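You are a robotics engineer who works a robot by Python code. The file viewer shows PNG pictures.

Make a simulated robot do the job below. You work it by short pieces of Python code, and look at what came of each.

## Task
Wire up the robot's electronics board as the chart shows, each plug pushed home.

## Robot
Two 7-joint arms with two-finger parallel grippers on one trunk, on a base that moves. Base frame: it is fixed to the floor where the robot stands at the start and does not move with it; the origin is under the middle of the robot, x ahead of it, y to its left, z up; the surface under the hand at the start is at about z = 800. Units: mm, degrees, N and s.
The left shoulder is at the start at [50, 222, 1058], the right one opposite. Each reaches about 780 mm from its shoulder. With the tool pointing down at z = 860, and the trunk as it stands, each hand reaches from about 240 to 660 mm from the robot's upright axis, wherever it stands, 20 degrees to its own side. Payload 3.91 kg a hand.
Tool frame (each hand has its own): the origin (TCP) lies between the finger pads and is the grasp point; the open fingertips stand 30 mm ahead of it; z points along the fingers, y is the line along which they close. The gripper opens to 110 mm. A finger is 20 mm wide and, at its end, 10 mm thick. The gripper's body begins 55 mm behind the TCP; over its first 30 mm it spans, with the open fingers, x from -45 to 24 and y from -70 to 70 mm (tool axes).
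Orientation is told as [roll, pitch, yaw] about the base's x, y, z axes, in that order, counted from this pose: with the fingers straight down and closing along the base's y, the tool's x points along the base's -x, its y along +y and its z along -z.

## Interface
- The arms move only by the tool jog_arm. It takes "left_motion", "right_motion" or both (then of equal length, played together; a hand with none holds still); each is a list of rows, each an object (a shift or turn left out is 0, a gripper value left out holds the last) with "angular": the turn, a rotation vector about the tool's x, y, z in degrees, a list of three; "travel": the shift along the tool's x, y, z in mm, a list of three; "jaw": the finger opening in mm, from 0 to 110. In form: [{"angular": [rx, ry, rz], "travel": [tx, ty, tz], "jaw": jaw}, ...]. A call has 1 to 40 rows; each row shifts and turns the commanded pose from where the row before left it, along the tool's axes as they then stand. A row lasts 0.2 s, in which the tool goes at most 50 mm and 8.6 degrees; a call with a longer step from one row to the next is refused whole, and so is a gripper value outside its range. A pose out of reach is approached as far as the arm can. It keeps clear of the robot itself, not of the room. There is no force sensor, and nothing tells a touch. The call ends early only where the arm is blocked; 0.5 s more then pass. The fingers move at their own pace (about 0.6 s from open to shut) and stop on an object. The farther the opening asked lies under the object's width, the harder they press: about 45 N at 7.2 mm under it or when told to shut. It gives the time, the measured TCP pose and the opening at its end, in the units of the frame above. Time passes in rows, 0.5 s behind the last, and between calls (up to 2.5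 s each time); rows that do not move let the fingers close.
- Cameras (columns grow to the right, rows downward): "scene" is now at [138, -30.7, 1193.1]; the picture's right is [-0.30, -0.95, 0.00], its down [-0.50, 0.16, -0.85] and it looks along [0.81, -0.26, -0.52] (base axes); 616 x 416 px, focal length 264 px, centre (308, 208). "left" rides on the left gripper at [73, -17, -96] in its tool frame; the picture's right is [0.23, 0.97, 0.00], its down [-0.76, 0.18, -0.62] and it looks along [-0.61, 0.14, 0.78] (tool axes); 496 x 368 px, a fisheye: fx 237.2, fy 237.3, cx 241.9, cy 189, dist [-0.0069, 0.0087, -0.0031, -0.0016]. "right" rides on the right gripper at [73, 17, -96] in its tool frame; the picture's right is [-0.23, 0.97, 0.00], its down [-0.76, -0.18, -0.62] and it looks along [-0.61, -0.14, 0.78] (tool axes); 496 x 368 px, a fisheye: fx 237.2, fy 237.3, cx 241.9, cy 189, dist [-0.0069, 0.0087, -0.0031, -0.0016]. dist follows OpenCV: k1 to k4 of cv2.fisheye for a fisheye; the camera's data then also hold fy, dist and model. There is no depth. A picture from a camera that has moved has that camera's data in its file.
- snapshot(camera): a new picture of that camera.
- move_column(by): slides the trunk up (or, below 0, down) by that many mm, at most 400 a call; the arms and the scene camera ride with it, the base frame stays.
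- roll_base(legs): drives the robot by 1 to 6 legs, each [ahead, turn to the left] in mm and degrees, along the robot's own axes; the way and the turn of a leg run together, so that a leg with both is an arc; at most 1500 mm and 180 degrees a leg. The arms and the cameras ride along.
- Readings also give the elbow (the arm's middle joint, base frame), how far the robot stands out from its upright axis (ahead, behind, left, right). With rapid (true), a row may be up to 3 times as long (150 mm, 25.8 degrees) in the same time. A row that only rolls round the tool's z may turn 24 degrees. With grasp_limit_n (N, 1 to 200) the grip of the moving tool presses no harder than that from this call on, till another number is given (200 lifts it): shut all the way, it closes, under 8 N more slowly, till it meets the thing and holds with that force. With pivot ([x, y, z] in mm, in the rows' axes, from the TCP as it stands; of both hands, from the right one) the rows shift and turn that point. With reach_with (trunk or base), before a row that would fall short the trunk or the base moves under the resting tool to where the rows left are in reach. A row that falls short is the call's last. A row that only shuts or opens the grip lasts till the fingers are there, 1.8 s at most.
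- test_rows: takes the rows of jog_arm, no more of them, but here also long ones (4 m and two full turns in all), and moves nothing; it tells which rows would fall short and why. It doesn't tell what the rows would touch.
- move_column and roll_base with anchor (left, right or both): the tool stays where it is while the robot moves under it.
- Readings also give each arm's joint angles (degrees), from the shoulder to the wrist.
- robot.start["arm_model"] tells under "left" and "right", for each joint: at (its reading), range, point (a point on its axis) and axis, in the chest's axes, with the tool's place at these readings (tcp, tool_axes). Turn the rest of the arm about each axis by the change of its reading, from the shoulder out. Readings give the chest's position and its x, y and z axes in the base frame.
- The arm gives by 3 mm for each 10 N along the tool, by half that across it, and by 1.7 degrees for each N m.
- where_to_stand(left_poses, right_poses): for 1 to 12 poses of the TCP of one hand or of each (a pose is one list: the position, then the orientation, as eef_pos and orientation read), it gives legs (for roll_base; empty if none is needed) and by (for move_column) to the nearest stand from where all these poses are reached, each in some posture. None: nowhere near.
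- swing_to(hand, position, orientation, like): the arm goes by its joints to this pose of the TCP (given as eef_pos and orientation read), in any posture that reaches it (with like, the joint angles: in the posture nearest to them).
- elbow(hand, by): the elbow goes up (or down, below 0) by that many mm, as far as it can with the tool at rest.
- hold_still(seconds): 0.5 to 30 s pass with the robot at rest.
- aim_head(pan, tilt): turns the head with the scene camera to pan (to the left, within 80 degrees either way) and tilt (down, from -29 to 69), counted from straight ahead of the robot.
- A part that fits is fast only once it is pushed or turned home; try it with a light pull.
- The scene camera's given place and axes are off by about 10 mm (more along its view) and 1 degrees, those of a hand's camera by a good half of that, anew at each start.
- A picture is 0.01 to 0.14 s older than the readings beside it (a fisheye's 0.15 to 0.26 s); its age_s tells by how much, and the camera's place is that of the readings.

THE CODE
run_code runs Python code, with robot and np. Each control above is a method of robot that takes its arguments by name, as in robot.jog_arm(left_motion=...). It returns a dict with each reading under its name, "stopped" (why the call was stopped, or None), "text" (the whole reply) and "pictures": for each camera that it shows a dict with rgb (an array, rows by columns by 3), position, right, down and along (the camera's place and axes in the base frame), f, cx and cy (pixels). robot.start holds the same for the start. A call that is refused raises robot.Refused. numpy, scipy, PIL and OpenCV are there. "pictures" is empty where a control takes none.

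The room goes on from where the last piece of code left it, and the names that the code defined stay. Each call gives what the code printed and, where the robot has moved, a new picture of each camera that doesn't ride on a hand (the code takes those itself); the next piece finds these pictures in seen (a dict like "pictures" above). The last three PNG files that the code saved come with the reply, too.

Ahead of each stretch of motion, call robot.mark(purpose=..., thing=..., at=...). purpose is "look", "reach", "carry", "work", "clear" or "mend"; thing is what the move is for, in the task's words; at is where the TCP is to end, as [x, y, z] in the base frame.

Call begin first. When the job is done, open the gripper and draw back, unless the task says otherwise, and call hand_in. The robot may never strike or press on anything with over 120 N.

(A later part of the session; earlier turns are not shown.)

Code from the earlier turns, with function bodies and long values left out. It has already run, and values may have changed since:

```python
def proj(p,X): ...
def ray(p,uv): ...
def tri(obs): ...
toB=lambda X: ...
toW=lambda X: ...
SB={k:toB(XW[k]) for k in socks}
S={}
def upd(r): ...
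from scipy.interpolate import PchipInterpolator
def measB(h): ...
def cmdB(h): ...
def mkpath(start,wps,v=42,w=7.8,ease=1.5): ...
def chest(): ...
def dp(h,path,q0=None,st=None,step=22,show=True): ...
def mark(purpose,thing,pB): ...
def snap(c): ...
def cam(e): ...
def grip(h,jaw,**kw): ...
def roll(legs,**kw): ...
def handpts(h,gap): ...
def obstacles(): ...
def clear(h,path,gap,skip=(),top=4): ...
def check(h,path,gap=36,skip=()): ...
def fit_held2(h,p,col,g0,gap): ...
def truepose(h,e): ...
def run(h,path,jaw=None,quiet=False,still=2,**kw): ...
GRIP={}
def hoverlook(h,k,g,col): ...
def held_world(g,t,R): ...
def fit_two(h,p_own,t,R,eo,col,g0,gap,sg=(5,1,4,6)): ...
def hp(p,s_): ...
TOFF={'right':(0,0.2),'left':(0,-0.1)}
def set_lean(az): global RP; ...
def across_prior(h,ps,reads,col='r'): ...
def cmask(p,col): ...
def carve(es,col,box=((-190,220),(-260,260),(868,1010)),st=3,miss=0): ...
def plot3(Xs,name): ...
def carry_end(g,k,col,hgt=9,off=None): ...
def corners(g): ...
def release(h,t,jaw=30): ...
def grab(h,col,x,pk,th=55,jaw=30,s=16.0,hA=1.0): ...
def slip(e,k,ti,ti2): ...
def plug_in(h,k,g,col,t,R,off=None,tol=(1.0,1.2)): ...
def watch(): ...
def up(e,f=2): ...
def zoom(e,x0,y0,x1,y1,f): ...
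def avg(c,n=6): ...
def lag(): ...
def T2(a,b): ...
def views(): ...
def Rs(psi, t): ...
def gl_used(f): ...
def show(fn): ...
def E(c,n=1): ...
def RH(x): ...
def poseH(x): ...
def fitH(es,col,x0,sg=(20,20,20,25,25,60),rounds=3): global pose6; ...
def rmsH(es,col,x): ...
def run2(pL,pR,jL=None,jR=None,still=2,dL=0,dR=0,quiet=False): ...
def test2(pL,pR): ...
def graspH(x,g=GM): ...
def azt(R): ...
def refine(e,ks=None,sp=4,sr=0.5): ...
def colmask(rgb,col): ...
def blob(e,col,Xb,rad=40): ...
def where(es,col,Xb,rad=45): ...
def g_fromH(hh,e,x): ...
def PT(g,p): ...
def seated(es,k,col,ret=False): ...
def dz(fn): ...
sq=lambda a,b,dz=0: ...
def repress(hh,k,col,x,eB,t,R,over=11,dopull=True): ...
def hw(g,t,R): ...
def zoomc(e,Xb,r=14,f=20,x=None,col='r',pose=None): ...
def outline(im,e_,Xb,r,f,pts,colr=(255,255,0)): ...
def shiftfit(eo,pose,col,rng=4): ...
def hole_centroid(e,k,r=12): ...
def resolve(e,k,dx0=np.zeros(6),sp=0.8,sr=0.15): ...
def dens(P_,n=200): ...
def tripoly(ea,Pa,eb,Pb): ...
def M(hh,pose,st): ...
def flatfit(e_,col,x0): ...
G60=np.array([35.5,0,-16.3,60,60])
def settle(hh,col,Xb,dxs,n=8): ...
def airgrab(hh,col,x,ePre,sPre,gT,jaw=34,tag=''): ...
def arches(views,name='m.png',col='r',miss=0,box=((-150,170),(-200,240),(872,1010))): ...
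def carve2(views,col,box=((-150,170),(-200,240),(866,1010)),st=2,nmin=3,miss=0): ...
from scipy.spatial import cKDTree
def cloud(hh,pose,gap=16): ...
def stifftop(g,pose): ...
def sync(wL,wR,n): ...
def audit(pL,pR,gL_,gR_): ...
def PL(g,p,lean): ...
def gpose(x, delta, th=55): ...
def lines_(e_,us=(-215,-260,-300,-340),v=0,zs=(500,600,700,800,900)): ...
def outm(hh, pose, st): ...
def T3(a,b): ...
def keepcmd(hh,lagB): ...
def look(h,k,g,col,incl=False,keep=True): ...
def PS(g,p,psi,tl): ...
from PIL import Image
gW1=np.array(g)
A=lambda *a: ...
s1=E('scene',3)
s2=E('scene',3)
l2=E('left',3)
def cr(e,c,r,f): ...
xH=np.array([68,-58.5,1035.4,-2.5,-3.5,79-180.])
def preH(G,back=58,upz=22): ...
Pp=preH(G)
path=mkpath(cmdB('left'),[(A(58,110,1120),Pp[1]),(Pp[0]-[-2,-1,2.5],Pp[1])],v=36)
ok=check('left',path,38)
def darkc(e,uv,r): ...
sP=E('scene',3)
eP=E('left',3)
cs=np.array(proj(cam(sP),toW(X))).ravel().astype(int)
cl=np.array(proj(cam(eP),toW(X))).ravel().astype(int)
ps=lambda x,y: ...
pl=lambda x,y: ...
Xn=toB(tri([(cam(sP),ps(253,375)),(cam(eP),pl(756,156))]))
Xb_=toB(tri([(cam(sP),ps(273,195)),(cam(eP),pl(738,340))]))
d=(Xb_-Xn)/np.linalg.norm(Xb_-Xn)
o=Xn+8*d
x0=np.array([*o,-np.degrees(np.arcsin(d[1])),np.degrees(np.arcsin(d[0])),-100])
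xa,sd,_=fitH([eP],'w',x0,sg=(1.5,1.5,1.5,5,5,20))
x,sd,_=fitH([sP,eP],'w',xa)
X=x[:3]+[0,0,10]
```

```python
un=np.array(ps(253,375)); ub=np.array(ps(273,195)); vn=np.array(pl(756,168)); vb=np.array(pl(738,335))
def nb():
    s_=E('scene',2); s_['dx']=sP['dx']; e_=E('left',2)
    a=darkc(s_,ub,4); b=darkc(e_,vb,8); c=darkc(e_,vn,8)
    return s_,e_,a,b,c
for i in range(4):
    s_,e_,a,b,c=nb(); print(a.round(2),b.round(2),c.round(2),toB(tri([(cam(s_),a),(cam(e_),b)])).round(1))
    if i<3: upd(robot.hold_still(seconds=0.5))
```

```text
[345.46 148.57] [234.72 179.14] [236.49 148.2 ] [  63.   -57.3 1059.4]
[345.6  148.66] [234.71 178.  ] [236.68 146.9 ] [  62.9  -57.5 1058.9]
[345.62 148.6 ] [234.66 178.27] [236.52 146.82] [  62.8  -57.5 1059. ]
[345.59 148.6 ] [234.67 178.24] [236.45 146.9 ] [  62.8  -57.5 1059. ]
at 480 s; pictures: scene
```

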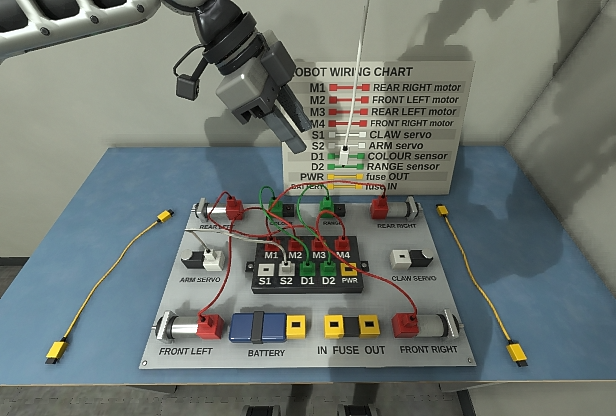

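```python
sP=s_; eP=e_
xH=np.array([63.4,-57.9,1032.6,-3,-1,-101.])
gN,e5,x2=airgrab('left','w',xH,eP,sP,G60,tag='free plug of the white cable (for S1)')
```

```text
6 rows; margin 46 | every row is in reach | [('finger', 'plugM3', 166.3, 5), ('finger', 'plugM4', 167.0, 5), ('finger', 'plugRANGE', 172.8, 5), ('finger', 'plugD2', 175.5, 5)]
left at [  64.5  -42.6 1065.8] err [-0.3 -0.5  1. ] [ 0.1 -0.2 -0.1] gap 33.8 q [92, 24, -88, 93, 109, -64, -36] zc 1205.3
x [  62.5  -57.4 1034.1   -1.7   -0.7 -104.6] [3.6642089859905176, 1.9840827992626269, 1.948428467173485]
g [ 32.62   0.36 -14.85  59.14  59.14] [3.4 0.  0.7] | own stereo [ 31.76   0.27 -14.37  58.05  58.05]
NOT CLOSING
at 482 s; pictures: scene, m.png
```

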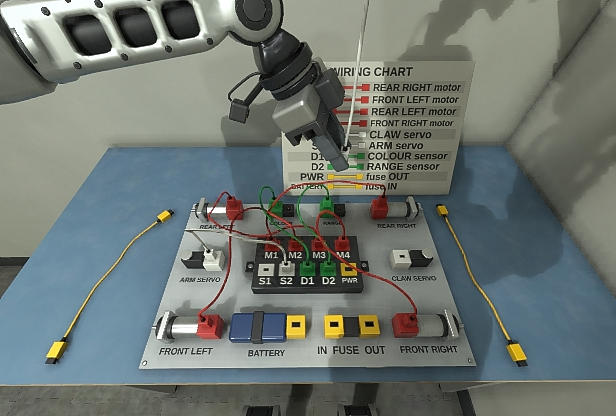

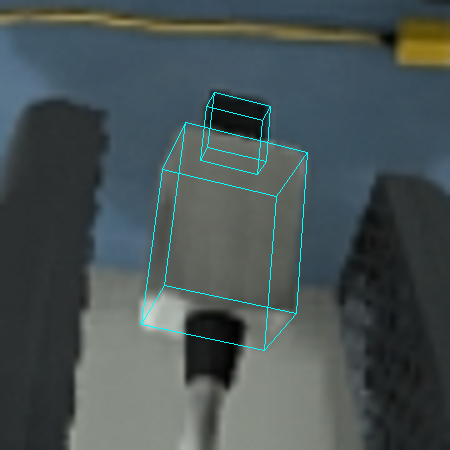

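```python
s4=E('scene',3); s4['dx']=sP['dx']
X=xH[:3]+[0,0,10]
Image.fromarray(np.hstack([zoomc(s4,X,30,8,xH,'w'),zoomc(s4,X,30,8,x2,'w'),zoomc(e5,X,48,5,xH,'w')])).save('m.png')
print(g_fromH('left',e5,xH))
```

```text
(array([ 34.44398538,   1.26072942, -14.4479227 ,  60.32320758,  60.32320758]), array([-0.20507476, -0.00027838,  0.15555074]))
at 482 s; pictures: m.png
```

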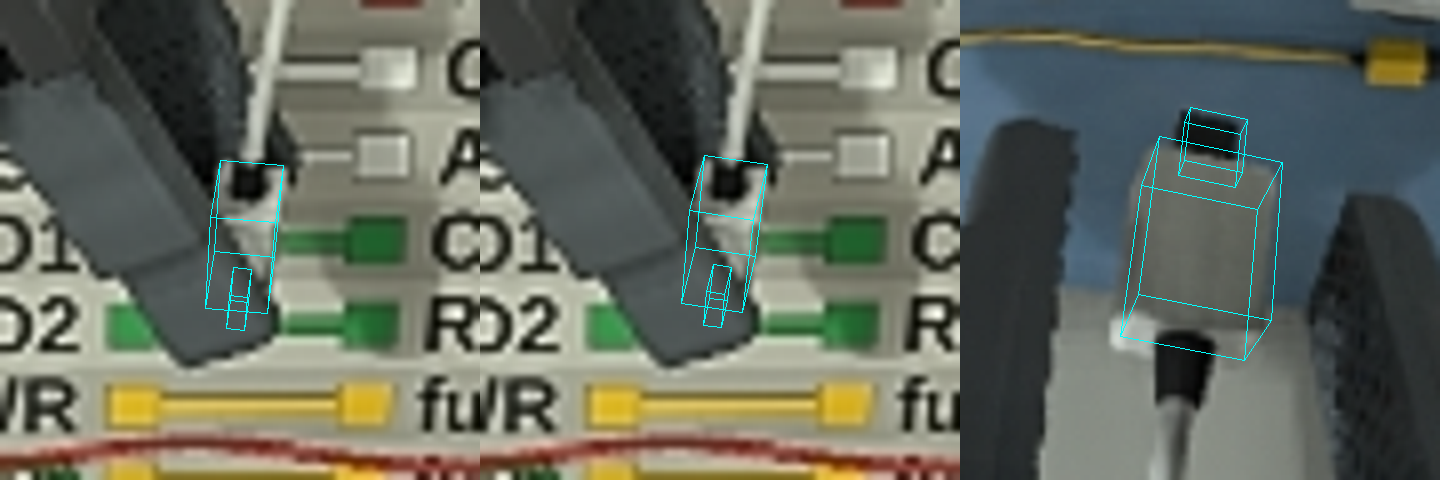

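```python
p,R=cmdB('left')
tg=(p+[0,1.2,2.2],R)
run('left',[tg],34,still=1)
grip('left',0)
upd(robot.hold_still(seconds=0.5))
e5=E('left',3); s5=E('scene',3); s5['dx']=sP['dx']
gN,im=fit_held2('left',e5['p'],'w',np.array([35.3,0.3,-15.9,59.5,59.5]),S['left_finger_gap'])
gN=np.array(gN); print(gN.round(2))
dz(fit_two)
tp=truepose('left',e5)
X=xH[:3]+[0,0,10]
Image.fromarray(np.hstack([zoomc(s5,X,30,8,pose=held_world(gN,*tp),col='w'),zoomc(e5,X,48,5,pose=held_world(gN,*tp),col='w')])).save('m.png')
```

```text
left at [  63.5  -39.9 1069.7] err [-1.4  1.   2.7] [ 0.2  0.3 -0.2] gap 33.8 q [92, 24, -89, 93, 110, -64, -36] zc 1206.7
gap 15.7 None
[ 35.46   0.22 -15.9   59.5   59.5 ]
fit_two: intool h, p_own call2 store_deref(q) cam eo call1 store_deref(qo) np .array g0 float call2 =>g, h; 'right' compare_op(bool(==)) pop_jump_if_false(to L1) 1 jump_forward(to L2) -1 =>sgn; col q build_tuple2 <code object <lambda> at 0x7fc12e7abcc0, file "code73", line 4> make_function set_function_attribute(closure) store_deref(B) R col qo t build_tuple4 <code object <lambda> at 0x7fc12e7abdd0, file "code73", line 4> make_function set_function_attribute(closure) store_deref(Bo) min fingers_world t R gap call3 qo build_tuple1 <code object <lambda> at 0x7fc12e325bb0, file "code73", line 5> make_function set_function_attribute(closure) ('key',) call2 =>near; range 3 call1 get_iter for_iter(to L4) =>k; View h q B g call1 call3 store_deref(v) sorted sgn, gap 2 / 0.2 + * sgn, gap 2 / 12 + * build_list2 call1 unpack_sequence2 =>lo, hi; v copy1 .m render q boxpts -10 lo -30 build_tuple3 10 hi 30 build_tuple3 call2 np .eye 3 call1 build_tuple2 build_list1 v .roi 0.5 call4 .sum 0 call1 0.1 compare_op(>) unary_invert &= swap2 store_attr(m) View eo 'cam' [] qo Bo g call1 call3 store_deref(vo) vo copy1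 .m render qo near build_list1 vo .roi 0.4 call4 .sum 0 call1 0.3 compare_op(>) unary_invert &= swap2 store_attr(m) B Bo g0 sg v vo build_tuple6 <code object f at 0x7fc12e2718b0, file "code73", line 10> make_function set_function_attribute(closure) =>f; gn f, g None 4 binary_slice build_list0 (0.15, 0.15, 0.15, 0.4) list_extend1 2.0 ('c',) call4 unpack_sequence3 =>y; =>sd; =>rms; np .r_ y g0 4 [] build_tuple2 [] =>g; jump_backward(to L3) end_for ; g sd build_tuple2 RET;
at 484 s; pictures: scene, m.png
```

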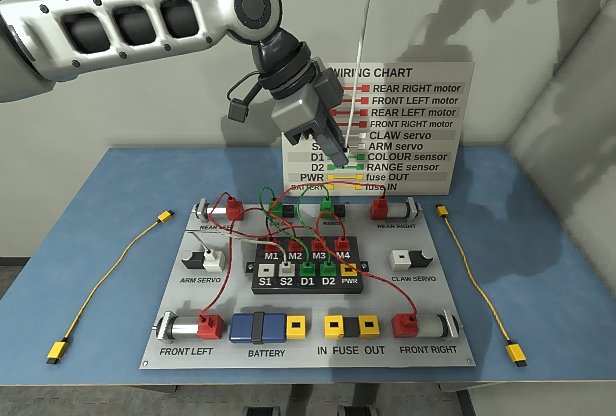

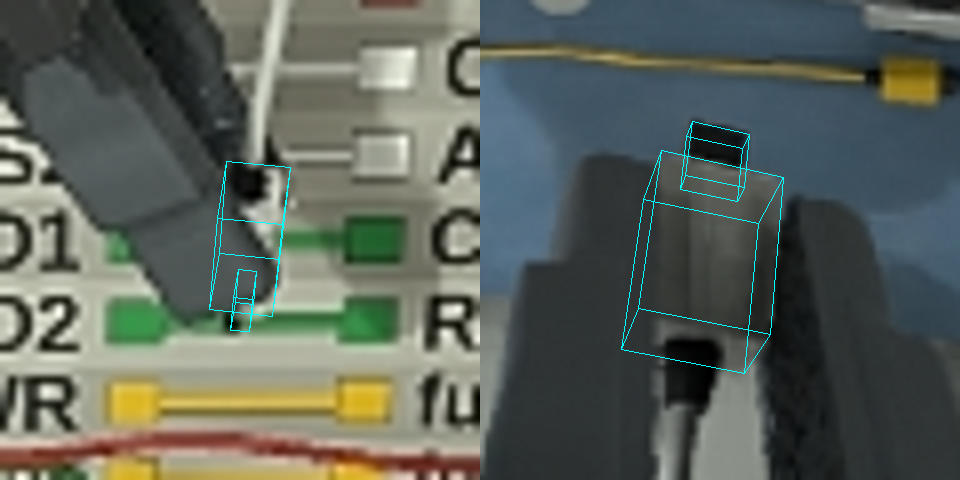

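```python
gS1=gN.copy(); GRIP['left']=dict(g=gS1,col='w')
a=cr(s2,(260,245),80,6); b=cr(l2,(225,55),80,6)
Image.fromarray(np.hstack([a,b])).save('m.png')
Image.fromarray(e5['p']['rgb']).save('l.png'); Image.fromarray(snap('right')['rgb']).save('r.png')
```

```text
at 484 s; pictures: m.png, l.png, r.png
```

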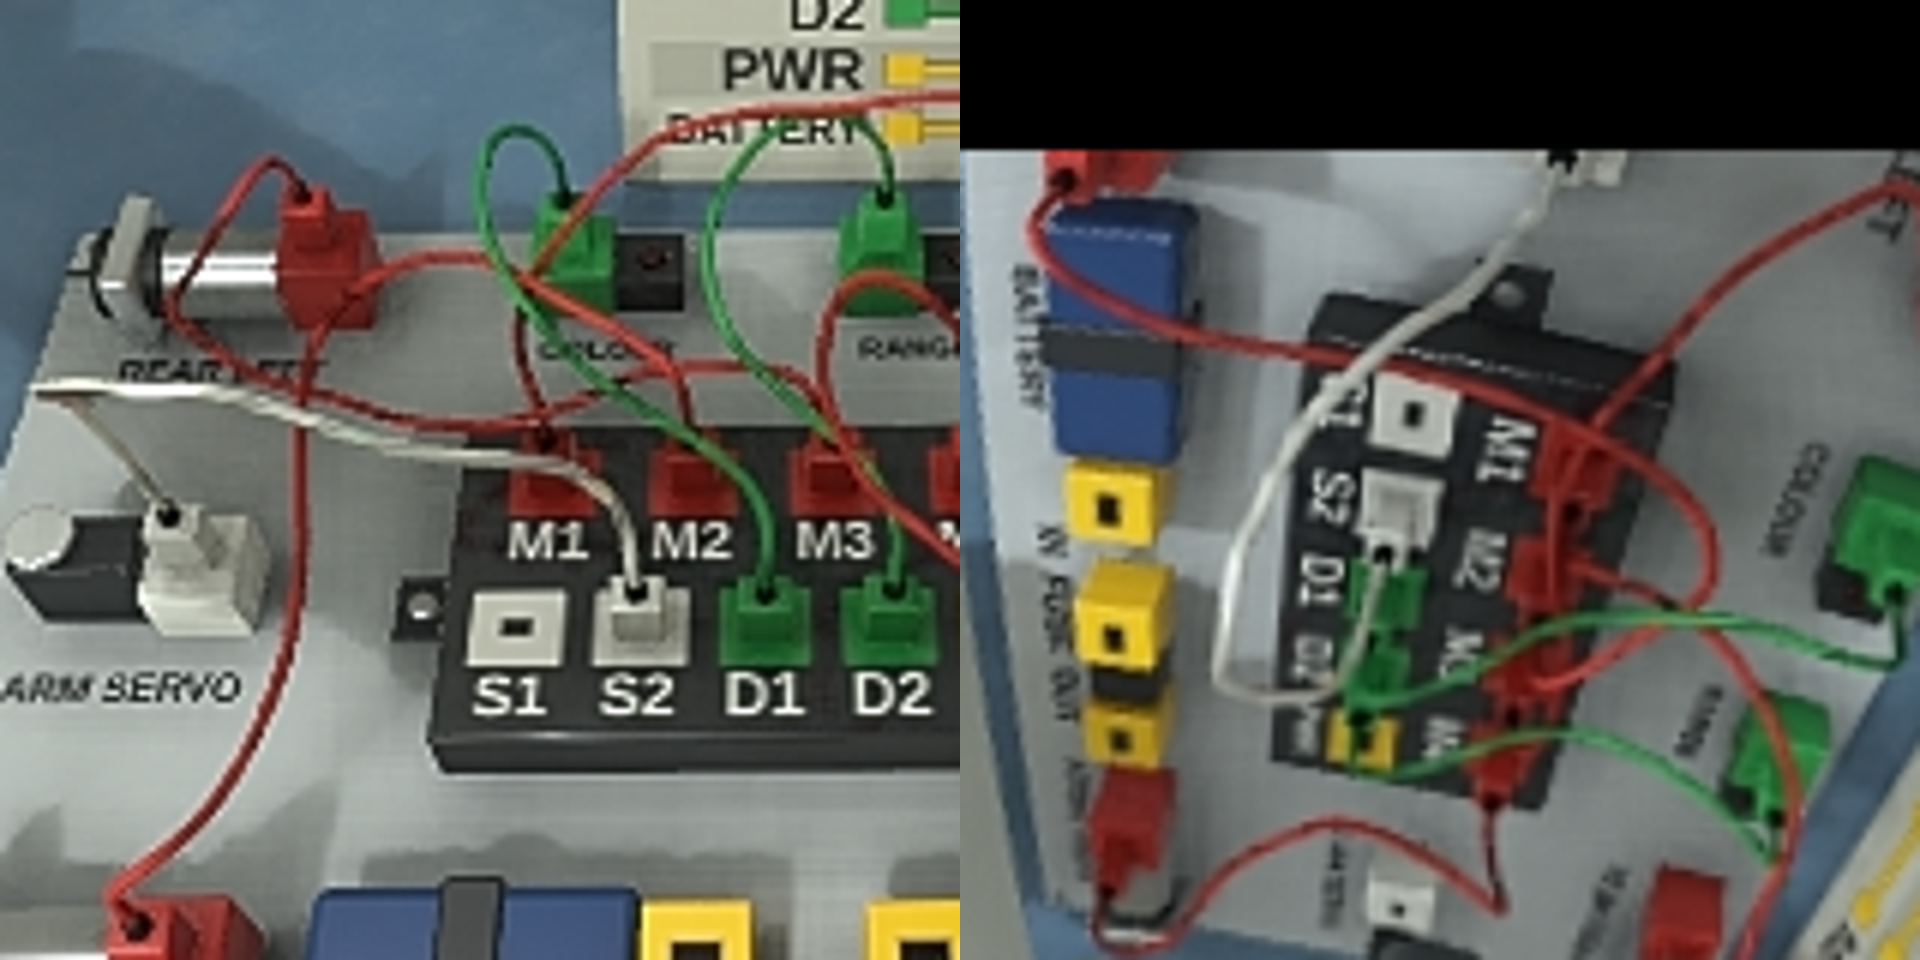

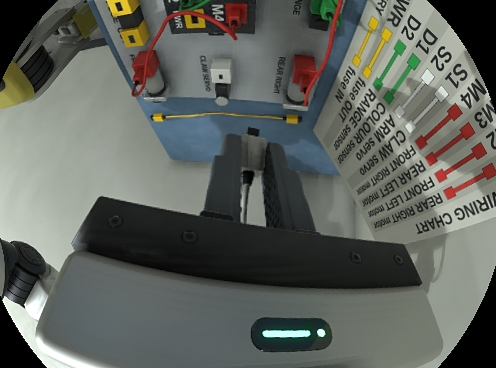

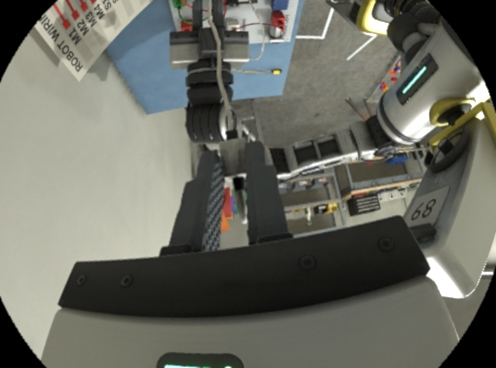

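```python
def dense(P,n=300):
    P=np.array(P,float); s=np.r_[0,np.cumsum(np.linalg.norm(np.diff(P,axis=0),axis=1))]
    return PchipInterpolator(s,P)(np.linspace(0,s[-1],n))
def curve3(c1,P1,c2,P2,n=120):
    P1=dense(P1,n);P2=dense(P2,n)
    d1=np.array([ray(c1,p)[0] for p in P1]); d2=np.array([ray(c2,p)[0] for p in P2])
    b=c2['position']-c1['position']
    N=np.cross(d1[:,None],d2[None]); Dm=np.abs(N@b)/np.linalg.norm(N,axis=2)
    C=np.full((n,n),1e9); C[0,0]=Dm[0,0]
    for i in range(n):
        for j in range(n):
            if i or j:
                C[i,j]=Dm[i,j]+min(C[i-1,j]+.5 if i else 1e9,C[i,j-1]+.5 if j else 1e9,C[i-1,j-1] if i and j else 1e9)
    i=j=n-1; pr=[]
    while i or j:
        pr.append((i,j)); o=[(C[i-1,j-1] if i and j else 1e9,i-1,j-1),(C[i-1,j] if i else 1e9,i-1,j),(C[i,j-1] if j else 1e9,i,j-1)]
        _,i,j=min(o)
    pr=pr[::-1]
    return np.array([toB(tri([(c1,P1[i]),(c2,P2[j])])) for i,j in pr]),np.array([Dm[i,j] for i,j in pr])
f1=lambda L:[(180+x/6,165+y/6) for x,y in L]; f2=lambda L:[(145+(x-960)/6,-25+y/6) for x,y in L]
Wc,err=curve3(cam(s2),f1([(637,590),(630,530),(600,485),(560,463),(480,457),(400,445),(300,415),(200,390),(100,385),(40,392),(80,405),(130,465),(168,512)]),cam(l2),f2([(1383,555),(1370,620),(1345,675),(1300,697),(1250,700),(1220,685),(1222,620),(1240,540),(1280,465),(1330,400),(1400,335),(1470,290),(1520,230),(1555,170)]))
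print(np.c_[Wc,err][::8].round(0))
Rc4,err=curve3(cam(s2),f1([(135,925),(112,895),(170,850),(240,770),(290,640),(302,500),(305,370),(345,295),(420,258),(490,262),(580,305),(660,360),(688,430)]),cam(l2),f2([(1063,180),(1035,230),(1075,285),(1200,338),(1350,362),(1500,402),(1620,440),(1690,505),(1712,570),(1690,610),(1630,590),(1580,565)]))
print(np.c_[Rc4,err][::10].round(0))
```

```text
[[ -26.   39.  867.    1.]
 [ -24.   40.  898.    1.]
 [ -25.   48.  929.    1.]
 [ -36.   59.  954.    1.]
 [ -43.   72.  969.    0.]
 [ -47.   84.  980.    0.]
 [ -49.   96.  988.    1.]
 [ -47.  108.  995.    0.]
 [ -46.  120. 1000.    0.]
 [ -45.  133. 1003.    1.]
 [ -44.  147. 1003.    0.]
 [ -41.  159.  999.    0.]
 [ -37.  169.  993.    0.]
 [ -32.  177.  985.    1.]
 [ -26.  183.  975.    1.]
 [ -19.  185.  960.    0.]
 [ -12.  185.  943.    1.]
 [  -5.  190.  927.    0.]
 [  -1.  192.  900.    0.]
 [   0.  189.  870.    1.]]
[[-127.  168.  878.    1.]
 [-119.  156.  900.    0.]
 [-101.  142.  899.    1.]
 [ -81.  135.  898.    1.]
 [ -57.  133.  898.    1.]
 [ -34.  135.  900.    1.]
 [ -12.  136.  905.    0.]
 [  10.  138.  912.    1.]
 [  31.  138.  916.    1.]
 [  51.  128.  917.    1.]
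 [  65.  104.  914.    1.]
 [  65.   76.  903.    0.]
 [  68.   51.  872.    0.]
 [  58.   31.  846.    1.]]
at 484 s; pictures: none, as the robot has not moved
```

```python
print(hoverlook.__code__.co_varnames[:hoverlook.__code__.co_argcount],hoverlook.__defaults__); dz(hoverlook)
pts=[PS(gS1,(-60,10,1045),-45,24),PS(gS1,(-105,60,1000),-12,22),PS(gS1,(-100,80,915),0,26),PL(gS1,(-65,80,880),0),PL(gS1,(-27,80,860),0),PL(gS1,SB['S1'],0)]
for st in [(-434,-1,0.2,1205),(-450,-1,0.2,1205),(-465,-1,0.2,1205),(-434,-1,0.2,1238),(-450,-1,0.2,1238)]:
    print(st,[M('left',p,st) for p in pts],'CLAW',[M('right',PL(gW1,np.array(SB['CLAW'])+[0,0,dz_],180),st) for dz_ in (0,40,120)])
```

```text
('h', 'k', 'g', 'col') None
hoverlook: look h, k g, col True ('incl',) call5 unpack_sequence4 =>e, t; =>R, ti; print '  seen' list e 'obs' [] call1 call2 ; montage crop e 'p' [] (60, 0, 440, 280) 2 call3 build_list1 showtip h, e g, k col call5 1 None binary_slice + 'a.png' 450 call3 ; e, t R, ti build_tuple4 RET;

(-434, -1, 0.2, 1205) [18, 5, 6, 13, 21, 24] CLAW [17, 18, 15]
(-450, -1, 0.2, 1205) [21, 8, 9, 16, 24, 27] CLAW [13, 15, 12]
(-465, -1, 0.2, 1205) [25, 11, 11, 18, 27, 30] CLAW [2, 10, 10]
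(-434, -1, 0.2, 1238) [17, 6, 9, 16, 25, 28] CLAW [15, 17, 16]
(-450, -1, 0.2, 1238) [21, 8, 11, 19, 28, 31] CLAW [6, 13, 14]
at 484 s; pictures: none, as the robot has not moved
```

```python
mark('carry','white cable (CLAW servo to S1)',cmdB('left')[0]-[75,0,0])
c0={hh:measB(hh)[0]-cmdB(hh)[0] for hh in ('left','right')}; print(c0)
roll([(-75,0)])
keepcmd('left',np.array([-1,0.5,2.2])); keepcmd('right',np.array([1,-0.5,-0.6]))
gL_=gS1; gR_=gW1
wL=[PS(gS1,(-66,0,1040),-52,25),PS(gS1,(-104,60,990),-14,23),PS(gS1,(-92,80,915),0,27),PL(gS1,(-58,80,880),0)]
wR=[PL(gW1,(-15,-130,1265),96),PL(gW1,(-15,-140,1150),92),PL(gW1,(-10,-138,1060),90),PL(gW1,(-5,-128,1010),90)]
pL,pR=sync(wL,wR,[7,6,4,3])
audit(pL,pR); print(test2(pL,pR))
print(dp('left',pL)[0],dp('right',pR)[0],clear('left',pL,16),clear('right',pR,16))
print([int(cKDTree(cloud('left',p)).query(np.vstack([Wc,Rc4]))[0].min()) for p in pL])
print(cloud('left',pL[-1]).shape); dz(cloud)
```

```text
{'left': array([-1.37694454,  1.09514991,  2.74834498]), 'right': array([ 1.71852689, -1.08727803, -0.7       ])}
roll None [-447.3   -1.9    0.5 1206.5]
Traceback (most recent call last):
  File "code266", line 9, in <module>
    audit(pL,pR); print(test2(pL,pR))
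    ~~~~~^^^^^^^
TypeError: audit() missing 2 required positional arguments: 'gL_' and 'gR_'
at 485 s; pictures: scene
```

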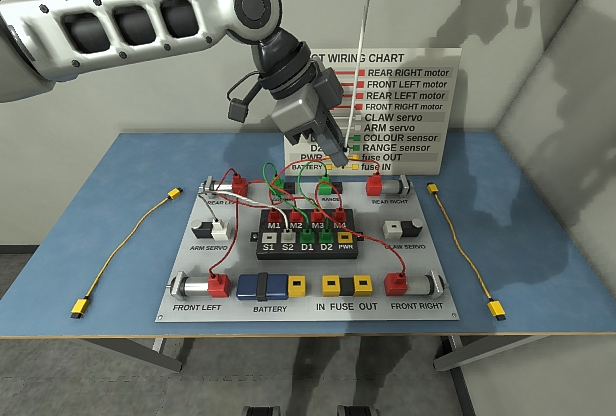

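```python
audit(pL,pR,gS1,gW1); print(test2(pL,pR))
print(dp('left',pL)[0],dp('right',pR)[0],clear('left',pL,16),clear('right',pR,16))
print([int(cKDTree(cloud('left',p)).query(np.vstack([Wc,Rc4]))[0].min()) for p in pL])
print(cloud('left',pL[-1]).shape); dz(cloud)
print(np.linalg.norm(stifftop(gS1,cmdB('left'))-stifftop(gW1,cmdB('right'))))
```

```text
hands apart [154, 157, 159, 161, 163, 164, 162, 161, 162, 164, 166, 166, 165, 167, 169, 169, 168, 164, 157, 148]
cable span [305, 296, 287, 280, 274, 268, 262, 258, 258, 260, 263, 266, 268, 269, 272, 274, 273, 268, 260, 251]
left max step 22.1 7.1
right max step 25.3 0.7
every row is in reach
6.896067145192433 15.617463372293912 [('finger', 'plugS2', 34.8, 19), ('finger', 'hub', 48.9, 19), ('finger', 'plugD1', 62.4, 19), ('finger', 'bat', 66.0, 18)] [('finger', 'plugM4', 160.9, 19), ('finger', 'CLAWm', 173.5, 19), ('finger', 'plugFR', 174.0, 19), ('finger', 'plugD2', 175.2, 19)]
[99, 103, 106, 113, 106, 98, 92, 85, 77, 69, 62, 53, 47, 41, 43, 50, 46, 39, 27, 14]
(2038, 3)
cloud: np .vstack handpts hh, gap call2 .values call0 get_iter v_ swap2 build_list0 swap2 get_iter for_iter(to L2) =>v_; np .array v_ call1 list_append2 jump_backward(to L1) end_for ; swap2 =>v_; call1 pose 1 [] .T @ pose 0 [] + RET; swap2 ; swap2 =>v_; reraise0

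315.83038156631795
at 485 s; pictures: scene
```

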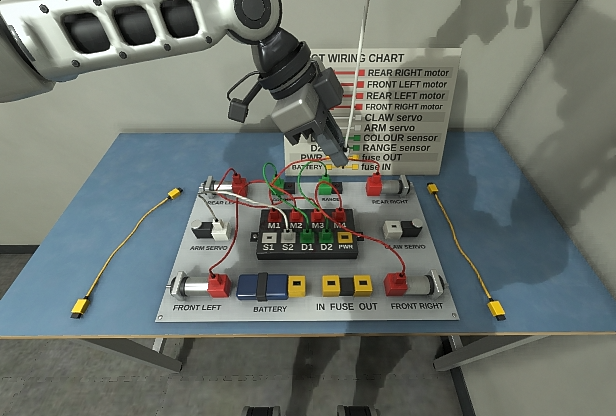

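```python
mark('carry','white cable plug to S1',pL[-1][0])
run2(pL,pR)
set_lean(0)
e,t,R,ti=hoverlook('left','S1',gS1,'w')
print(t,ti)
Image.fromarray(snap('right')['rgb']).save('r.png')
```

```text
left at [-74.6  80.4 919. ] err [-0.7  0.6  3.5] [ 0.3  0.1 -0.1] gap 15.7 q [92, 26, -121, 128, 42, -77, 115]
right at [  -2.3 -149.4 1045. ] err [ 2.1  0.7 -1.7] [-0.1  0.1  0.1] gap 15.6 q [87, 57, -89, 103, 117, -63, -51]
 tip [-31.45   1.29  36.21] rot [ 0.2  0.2 -0.2] n 3 trk -1 lag [-0.4  1.2  2.6]
  seen ['CLAW', 'PWR', 'S1']
[-74.31588585  80.99155047 918.08597414] [-31.44851994   1.28725395  36.21120302]
at 490 s; pictures: scene, a.png, r.png
```

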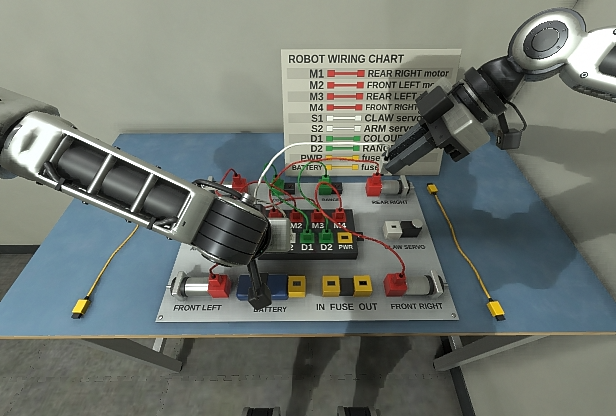

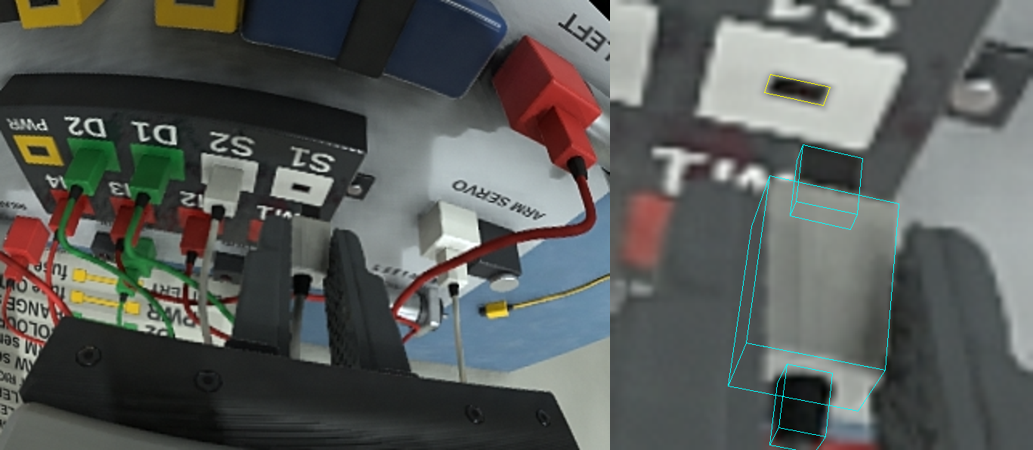

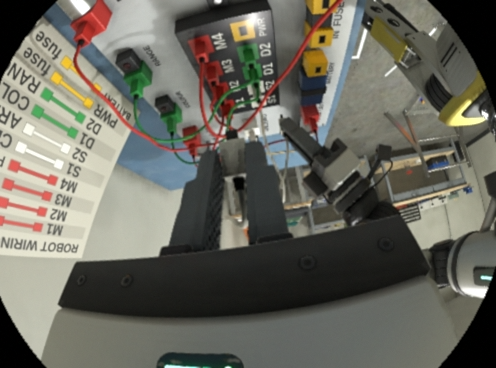

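```python
dz(plug_in); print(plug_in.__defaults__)
eR=E('right',3); refine(eR,['PWR','IN','BAT','OUT'])
pose=held_world(gS1,t,R)
Xp=toB(pose[0]); print(Xp)
Image.fromarray(np.hstack([zoomc(eR,Xp+[0,0,5],22,12,pose=pose,col='w'),zoomc(eR,Xp+[0,0,5],22,12)])).save('m.png')
```

```text
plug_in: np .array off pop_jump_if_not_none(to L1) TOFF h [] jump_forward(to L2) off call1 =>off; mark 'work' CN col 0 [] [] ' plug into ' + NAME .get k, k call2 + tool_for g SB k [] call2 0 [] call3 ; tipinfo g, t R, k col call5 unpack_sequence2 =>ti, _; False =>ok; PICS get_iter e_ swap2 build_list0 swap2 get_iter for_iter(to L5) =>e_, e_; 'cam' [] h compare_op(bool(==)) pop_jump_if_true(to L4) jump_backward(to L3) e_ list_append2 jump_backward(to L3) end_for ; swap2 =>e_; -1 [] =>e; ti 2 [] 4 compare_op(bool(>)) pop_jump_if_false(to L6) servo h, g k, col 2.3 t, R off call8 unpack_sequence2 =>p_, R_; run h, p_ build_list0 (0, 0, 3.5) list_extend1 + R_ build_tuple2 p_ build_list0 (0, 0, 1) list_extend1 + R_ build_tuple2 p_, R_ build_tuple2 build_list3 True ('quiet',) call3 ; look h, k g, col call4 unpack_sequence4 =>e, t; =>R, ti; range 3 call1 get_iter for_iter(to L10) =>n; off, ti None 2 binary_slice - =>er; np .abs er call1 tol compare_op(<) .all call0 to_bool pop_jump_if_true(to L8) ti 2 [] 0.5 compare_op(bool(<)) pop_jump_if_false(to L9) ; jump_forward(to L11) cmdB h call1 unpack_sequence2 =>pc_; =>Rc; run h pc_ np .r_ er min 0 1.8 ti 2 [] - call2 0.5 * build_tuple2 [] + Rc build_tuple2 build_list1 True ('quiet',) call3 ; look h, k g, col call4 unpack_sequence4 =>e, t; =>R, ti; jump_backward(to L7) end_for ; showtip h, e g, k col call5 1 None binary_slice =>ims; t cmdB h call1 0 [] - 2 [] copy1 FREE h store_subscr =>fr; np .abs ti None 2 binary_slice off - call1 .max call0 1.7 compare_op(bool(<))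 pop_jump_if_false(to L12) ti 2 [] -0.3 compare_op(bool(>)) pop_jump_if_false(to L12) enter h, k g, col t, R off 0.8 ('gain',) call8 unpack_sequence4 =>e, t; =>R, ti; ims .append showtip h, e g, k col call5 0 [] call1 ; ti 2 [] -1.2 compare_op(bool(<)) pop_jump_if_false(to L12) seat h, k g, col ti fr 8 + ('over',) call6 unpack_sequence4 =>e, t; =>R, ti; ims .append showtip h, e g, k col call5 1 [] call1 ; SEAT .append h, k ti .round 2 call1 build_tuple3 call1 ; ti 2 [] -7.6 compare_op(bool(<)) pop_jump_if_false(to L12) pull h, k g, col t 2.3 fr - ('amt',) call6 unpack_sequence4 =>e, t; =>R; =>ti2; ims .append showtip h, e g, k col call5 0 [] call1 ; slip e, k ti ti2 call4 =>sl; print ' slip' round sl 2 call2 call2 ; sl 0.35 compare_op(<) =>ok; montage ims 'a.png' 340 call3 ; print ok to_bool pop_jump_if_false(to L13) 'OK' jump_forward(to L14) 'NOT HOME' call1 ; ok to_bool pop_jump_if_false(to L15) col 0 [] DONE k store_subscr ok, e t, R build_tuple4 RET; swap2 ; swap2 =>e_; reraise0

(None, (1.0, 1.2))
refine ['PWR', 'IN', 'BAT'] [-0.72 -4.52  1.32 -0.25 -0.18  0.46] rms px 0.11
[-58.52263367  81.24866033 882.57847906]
at 490 s; pictures: m.png
```

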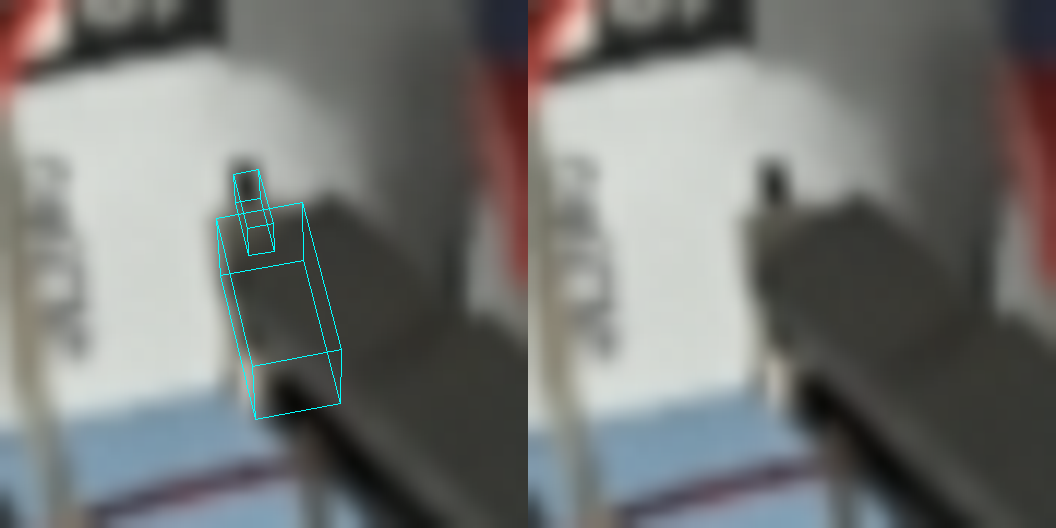

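```python
off=t-cmdB('left')[0]; print(off)
H=PL(gS1,np.array(SB['S1'])+[-1,0,20],0)
mark('carry','white cable plug to S1',H[0])
path=mkpath(cmdB('left'),[(H[0]-off+[-8,0,9],H[1]),(H[0]-off,H[1])],v=16)
print(len(path),clear('left',path,16))
run('left',path)
e,t,R,ti=hoverlook('left','S1',gS1,'w')
```

```text
[-0.41588585  1.21037359  2.62589457]
5 [('finger', 'plugS2', 12.4, 3), ('finger', 'hub', 22.5, 4), ('finger', 'plugM1', 40.7, 4), ('finger', 'plugM2', 49.6, 4)]
left at [-46.2  80.7 893.5] err [-2.6  2.2  3.1] [-0.  -0.1 -0. ] gap 15.7 q [90, 25, -122, 120, 40, -71, 112] zc 1205.5
 tip [-1.78 -0.46 11.39] rot [-0.1  0.  -0.1] n 2 trk -1 lag [-1.2  0.8  2.8]
  seen ['PWR', 'S1']
at 491 s; pictures: scene, a.png
```

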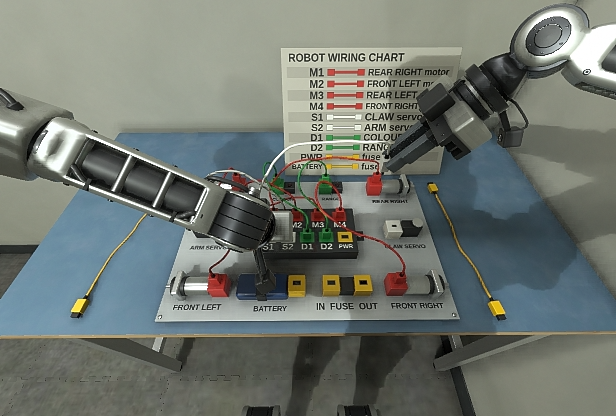

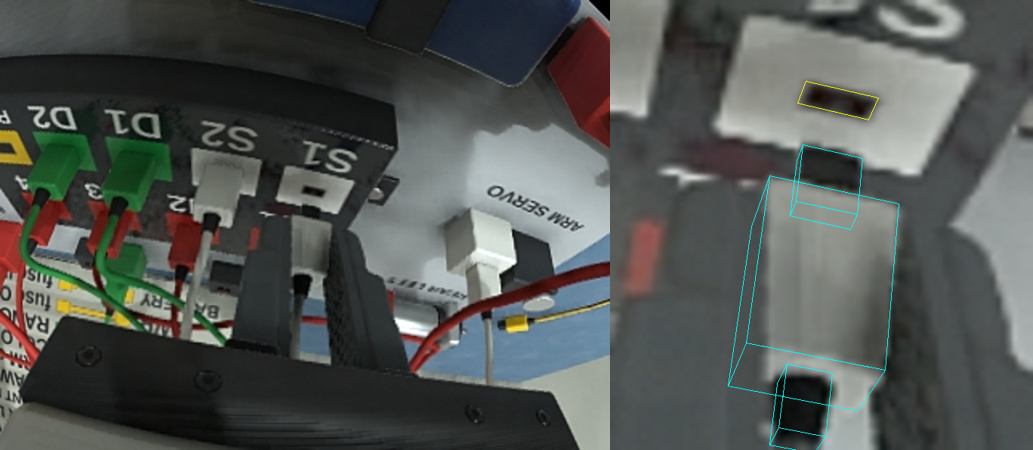

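```python
print(TOFF)
ok,e,t,R=plug_in('left','S1',gS1,'w',t,R,off=(0,0))
```

```text
{'right': (0, 0.2), 'left': (0, -0.1)}
 tip [ 0.01 -0.15  2.02] rot [-0.  -0.1 -0.1] n 1 trk 0.92 lag [-1.2  0.7  2.5]
 tip [ 0.08  0.47 -2.08] rot [-0.1 -0.4 -0.1] n 1 trk 0.92 lag [-1.4  1.3  4.9]
 tip [ 0.09  0.11 -8.59] rot [-0.  -0.9 -0.2] n 1 trk 0.86 lag [-1.8  0.9 10.6]
 tip [ 0.03  0.08 -8.56] rot [-0.2 -0.  -0.2] n 1 trk 0.88 lag [-1.2  1.   0.5]
 slip -0.02
OK
at 495 s; pictures: scene, a.png
```

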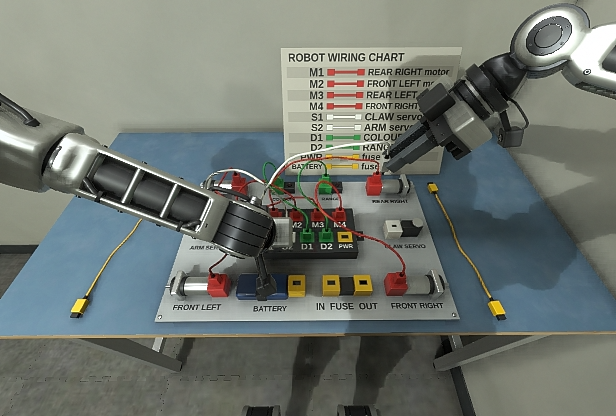

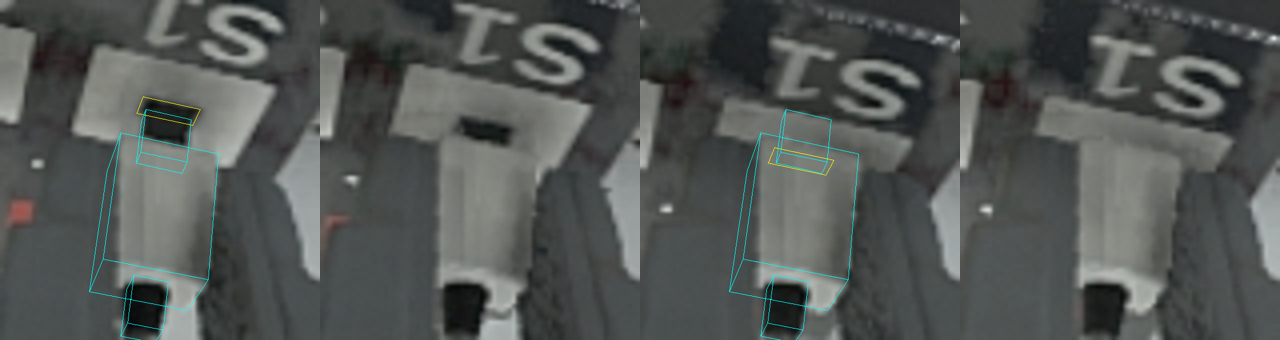

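```python
dz(release)
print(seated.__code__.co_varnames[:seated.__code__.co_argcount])
p0,R0_=cmdB('left')
st=chest()
wL=[(p0+[-16,0,24],R0_),(p0+[-36,3,66],R0_),(A(-105,115,1035),Rs(-12,24)),(A(-75,170,1120),Rs(-50,26))]
Hc=PL(gW1,np.array(SB['CLAW'])+[0,0,26],180)
wR=[cmdB('right'),PL(gW1,(-3,-140,1000),102),PL(gW1,(4,-175,945),150),Hc]
pL,pR=sync(wL,wR,[2,2,7,6])
print(test2(pL,pR)); print(dp('left',pL)[0],dp('right',pR)[0],clear('left',pL,26),clear('right',pR,16))
audit(pL,pR,gS1,gW1)
top=np.array(SB['S1'])+[0,0,45]
print([int(np.linalg.norm(stifftop(gW1,p)-top)) for p in pR])
print([int(cKDTree(cloud('left',p)).query(np.vstack([Wc]))[0].min()) for p in pL])
print(clear('right',[PL(gW1,SB['CLAW'],180)],26))
```

```text
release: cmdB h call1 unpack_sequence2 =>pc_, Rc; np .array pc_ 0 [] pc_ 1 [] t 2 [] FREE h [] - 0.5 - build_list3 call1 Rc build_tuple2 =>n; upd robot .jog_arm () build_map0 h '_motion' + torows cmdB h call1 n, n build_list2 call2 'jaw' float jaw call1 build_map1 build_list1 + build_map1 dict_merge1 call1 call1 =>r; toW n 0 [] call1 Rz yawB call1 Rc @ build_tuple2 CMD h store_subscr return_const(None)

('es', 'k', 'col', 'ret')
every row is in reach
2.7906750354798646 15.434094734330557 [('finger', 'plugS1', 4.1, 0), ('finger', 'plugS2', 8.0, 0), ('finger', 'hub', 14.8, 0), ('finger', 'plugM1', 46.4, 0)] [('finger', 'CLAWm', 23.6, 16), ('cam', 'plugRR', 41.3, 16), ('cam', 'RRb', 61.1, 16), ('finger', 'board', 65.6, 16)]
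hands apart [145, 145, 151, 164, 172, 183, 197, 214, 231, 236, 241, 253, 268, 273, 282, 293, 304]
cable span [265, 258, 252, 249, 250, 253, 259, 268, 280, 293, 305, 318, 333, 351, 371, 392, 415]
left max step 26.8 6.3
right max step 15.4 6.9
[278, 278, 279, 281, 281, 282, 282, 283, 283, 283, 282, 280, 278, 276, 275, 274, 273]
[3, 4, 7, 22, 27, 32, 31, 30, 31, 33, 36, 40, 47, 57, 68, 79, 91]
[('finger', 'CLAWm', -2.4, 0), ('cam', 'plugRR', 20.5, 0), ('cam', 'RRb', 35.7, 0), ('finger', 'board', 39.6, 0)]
at 495 s; pictures: scene
```

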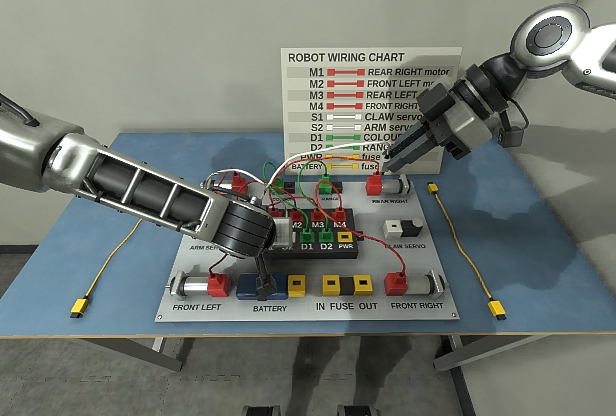

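```python
for nm in ['OBS','BOX','BOXES','OB']:
    if nm in globals(): print(nm,type(globals()[nm]))
show(clear)
sN=E('scene',3); refine(sN,['PWR','IN','BAT','OUT','CLAW'])
Image.fromarray(np.hstack([cr(sN,(350,215),90,5),cr(eR,(190,80),150,3)])).save('m.png')
```

```text
OB <class 'numpy.ndarray'>
 clear ('h', 'path', 'gap', 'skip', 'top') ('obstacles', 'handpts', 'enumerate', 'items', 'T', 'np', 'clip', 'stack', 'maximum', 'linalg', 'norm', 'minimum', 'max', 'min', 'sorted', 'round', 'float') [None, 'chart', 195, 2, 800, 0, 266, 0.55, 1, ('axis',), ('key',)]
    <lambda> ('kv',) () [None, 1, 0]
refine ['PWR', 'IN', 'BAT', 'OUT', 'CLAW'] [-0.37  0.09  0.52  0.01  0.05 -0.01] rms px 0.03
at 495 s; pictures: m.png
```

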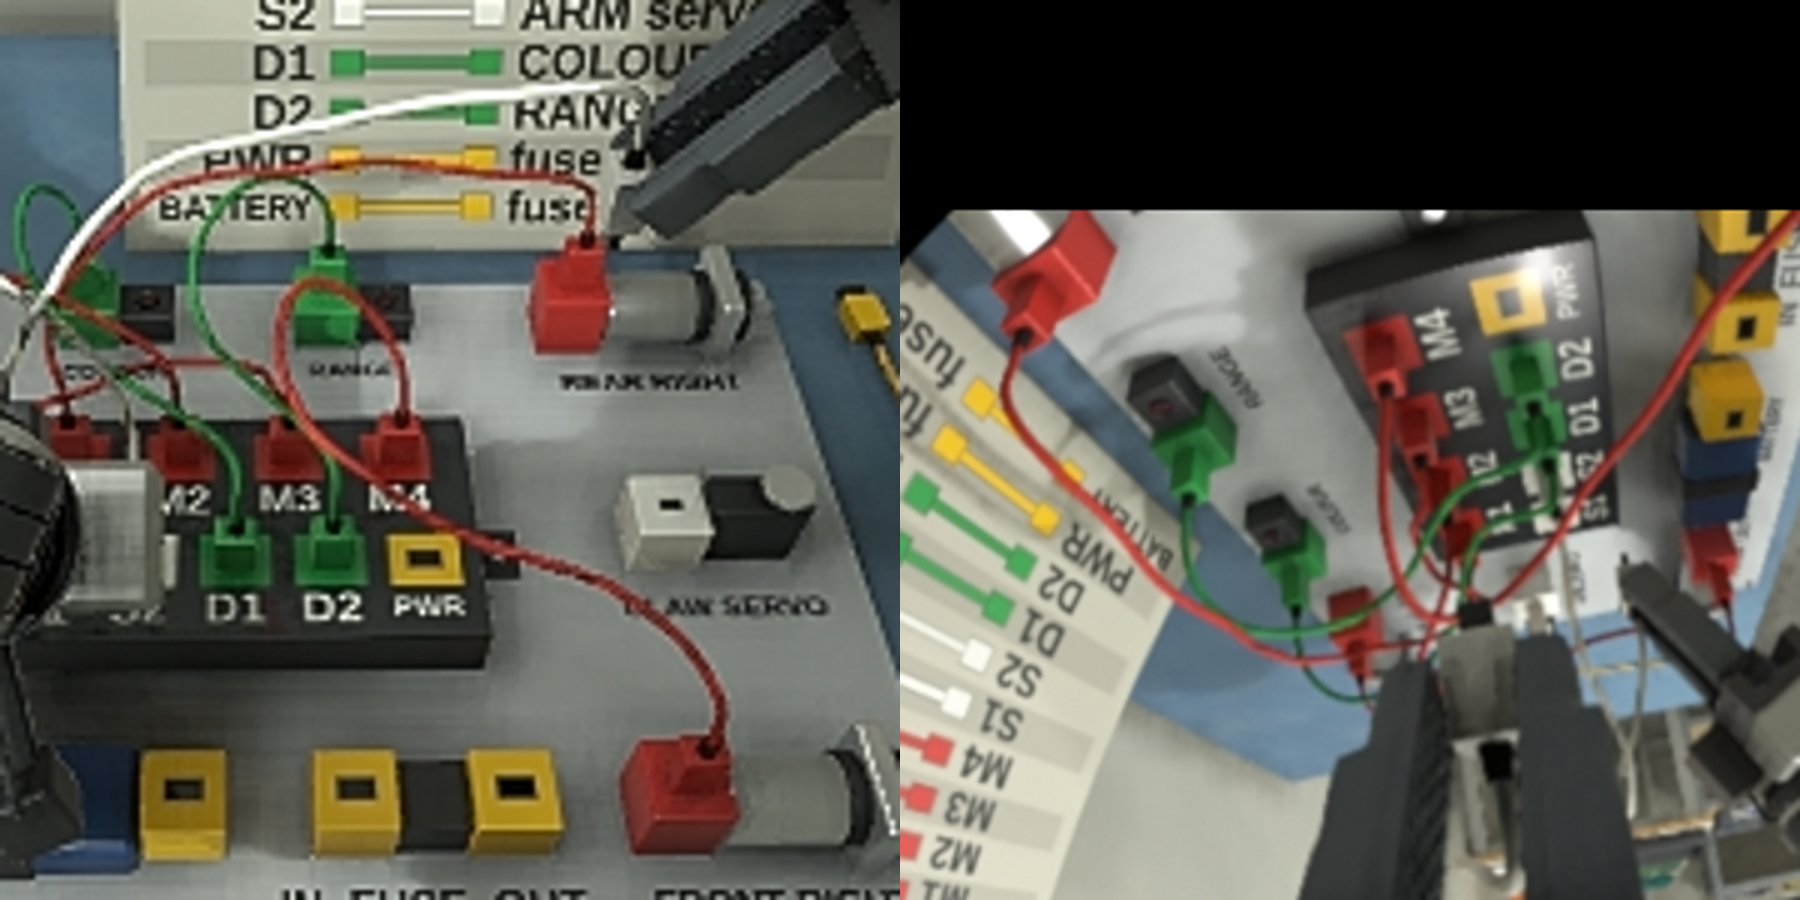

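```python
f1=lambda L:[(260+x/5,125+y/5) for x,y in L]; f2=lambda L:[(40+(x-900)/3,-70+y/3) for x,y in L]
Rc1,err=curve3(cam(sN),f1([(588,240),(592,200),(575,180),(500,172),(380,162),(300,168),(200,178),(140,205),(85,255)]),cam(eR),f2([(1020,340),(1007,390),(1025,440),(1100,515),(1180,595),(1260,648),(1330,660),(1400,652),(1440,645)]))
print(np.c_[Rc1,err][::10].round(0))
Rc2,err=curve3(cam(sN),f1([(403,420),(402,370),(375,320),(330,288),(295,292),(280,340),(290,400),(340,460),(420,515),(500,550),(570,572)]),cam(eR),f2([(1386,390),(1385,470),(1390,540),(1415,600),(1450,620),(1490,600),(1545,540),(1600,465),(1670,380),(1730,295),(1795,215)]))
print(np.c_[Rc2,err][::10].round(0))
ob=obstacles(); print({k:v for k,v in ob.items() if 'CLAW' in k or 'RR' in k})
Gc=PL(gW1,SB['CLAW'],180)
hp=handpts('right',16)
for k,v in hp.items():
    P_=np.array(v)@Gc[1].T+Gc[0]; d_,i_=cKDTree(P_).query(Rc1); print(k,P_.min(0).round(),P_.max(0).round(),d_.min().round(),Rc1[d_.argmin()].round())
print(clear('right',[Gc],16))
```

```text
[[ 128. -168.  872.    1.]
 [ 127. -165.  895.    1.]
 [ 120. -157.  913.    0.]
 [ 114. -145.  924.    1.]
 [ 106. -132.  932.    0.]
 [ 106. -112.  934.    0.]
 [ 106.  -91.  938.    0.]
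 [ 101.  -73.  944.    0.]
 [  96.  -54.  948.    1.]
 [ 106.  -34.  937.    1.]
 [ 118.  -14.  925.    1.]
 [ 130.    8.  912.    0.]
 [ 125.   29.  909.    0.]
 [ 105.   47.  912.    1.]
 [  88.   62.  909.    0.]
 [  64.   61.  917.   15.]]
[[  26.  -72.  865.    1.]
 [  30.  -69.  897.    1.]
 [  34.  -58.  919.    1.]
 [  33.  -41.  939.    0.]
 [  27.  -22.  942.    1.]
 [   5.  -17.  935.    0.]
 [ -12.  -22.  923.    0.]
 [ -27.  -34.  917.    1.]
 [ -40.  -49.  912.    1.]
 [ -52.  -65.  911.    1.]
 [ -63.  -82.  911.    0.]
 [ -72.  -99.  912.    0.]
 [ -80. -116.  914.    0.]
 [ -87. -124.  910.   19.]
 [ -93. -133.  909.   40.]]
{'RRm': (np.float64(109.04396804123957), np.float64(147.04396804123957), np.float64(-272.0), np.float64(-152.83719728563946), 845), 'RRb': (np.float64(104.04396804123957), np.float64(152.04396804123957), np.float64(-256.0), np.float64(-238.0), 853), 'CLAWm': (np.float64(-15.189813702921178), np.float64(14.810186297078822), np.float64(-252.0), np.float64(-174.9254884547767), 847), 'plugRR': (np.float64(122.04396804123957), np.float64(134.04396804123957), np.float64(-175.83719728563946), np.float64(-159.83719728563946), np.float64(875.6254866155336))}
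finger [  -4. -213.  845.] [  64. -165.  924.] 54.0 [ 110. -144.  927.]
body [  20. -255.  903.] [ 113. -123.  992.] 4.0 [ 105. -131.  934.]
cam [ 122. -228.  887.] [ 171. -184.  937.] 21.0 [ 126. -164.  899.]
wrist [  53. -239.  934.] [ 206. -139. 1091.] 21.0 [ 107. -139.  931.]
[('finger', 'CLAWm', -2.4, 0), ('cam', 'plugRR', 20.5, 0), ('cam', 'RRb', 35.7, 0), ('finger', 'board', 39.6, 0)]
at 495 s; pictures: none, as the robot has not moved
```

```python
for w2,w3 in [((A(-92,112,1030),Rs(-12,22)),(A(-60,165,1115),Rs(-55,26))),((A(-90,115,1030),Rs(-25,24)),(A(-55,170,1115),Rs(-70,28))),((A(-88,105,1030),Rs(-15,18)),(A(-50,165,1115),Rs(-60,24)))]:
    wL=[(p0+[-16,0,24],R0_),(p0+[-34,4,66],Rs(-2,28)),w2,w3]
    pL,pR=sync(wL,wR,[2,2,6,7])
    print(round(dp('left',pL)[0],1),[int(cKDTree(cloud('left',p)).query(np.vstack([Wc]))[0].min()) for p in pL])
```

```text
6.8 [3, 4, 6, 15, 22, 28, 25, 22, 22, 22, 25, 32, 41, 50, 60, 71, 83]
6.3 [3, 4, 6, 15, 21, 28, 24, 21, 17, 18, 23, 31, 39, 47, 58, 70, 83]
10.8 [3, 4, 6, 15, 21, 27, 23, 20, 18, 19, 23, 30, 38, 47, 57, 69, 82]
at 495 s; pictures: none, as the robot has not moved
```

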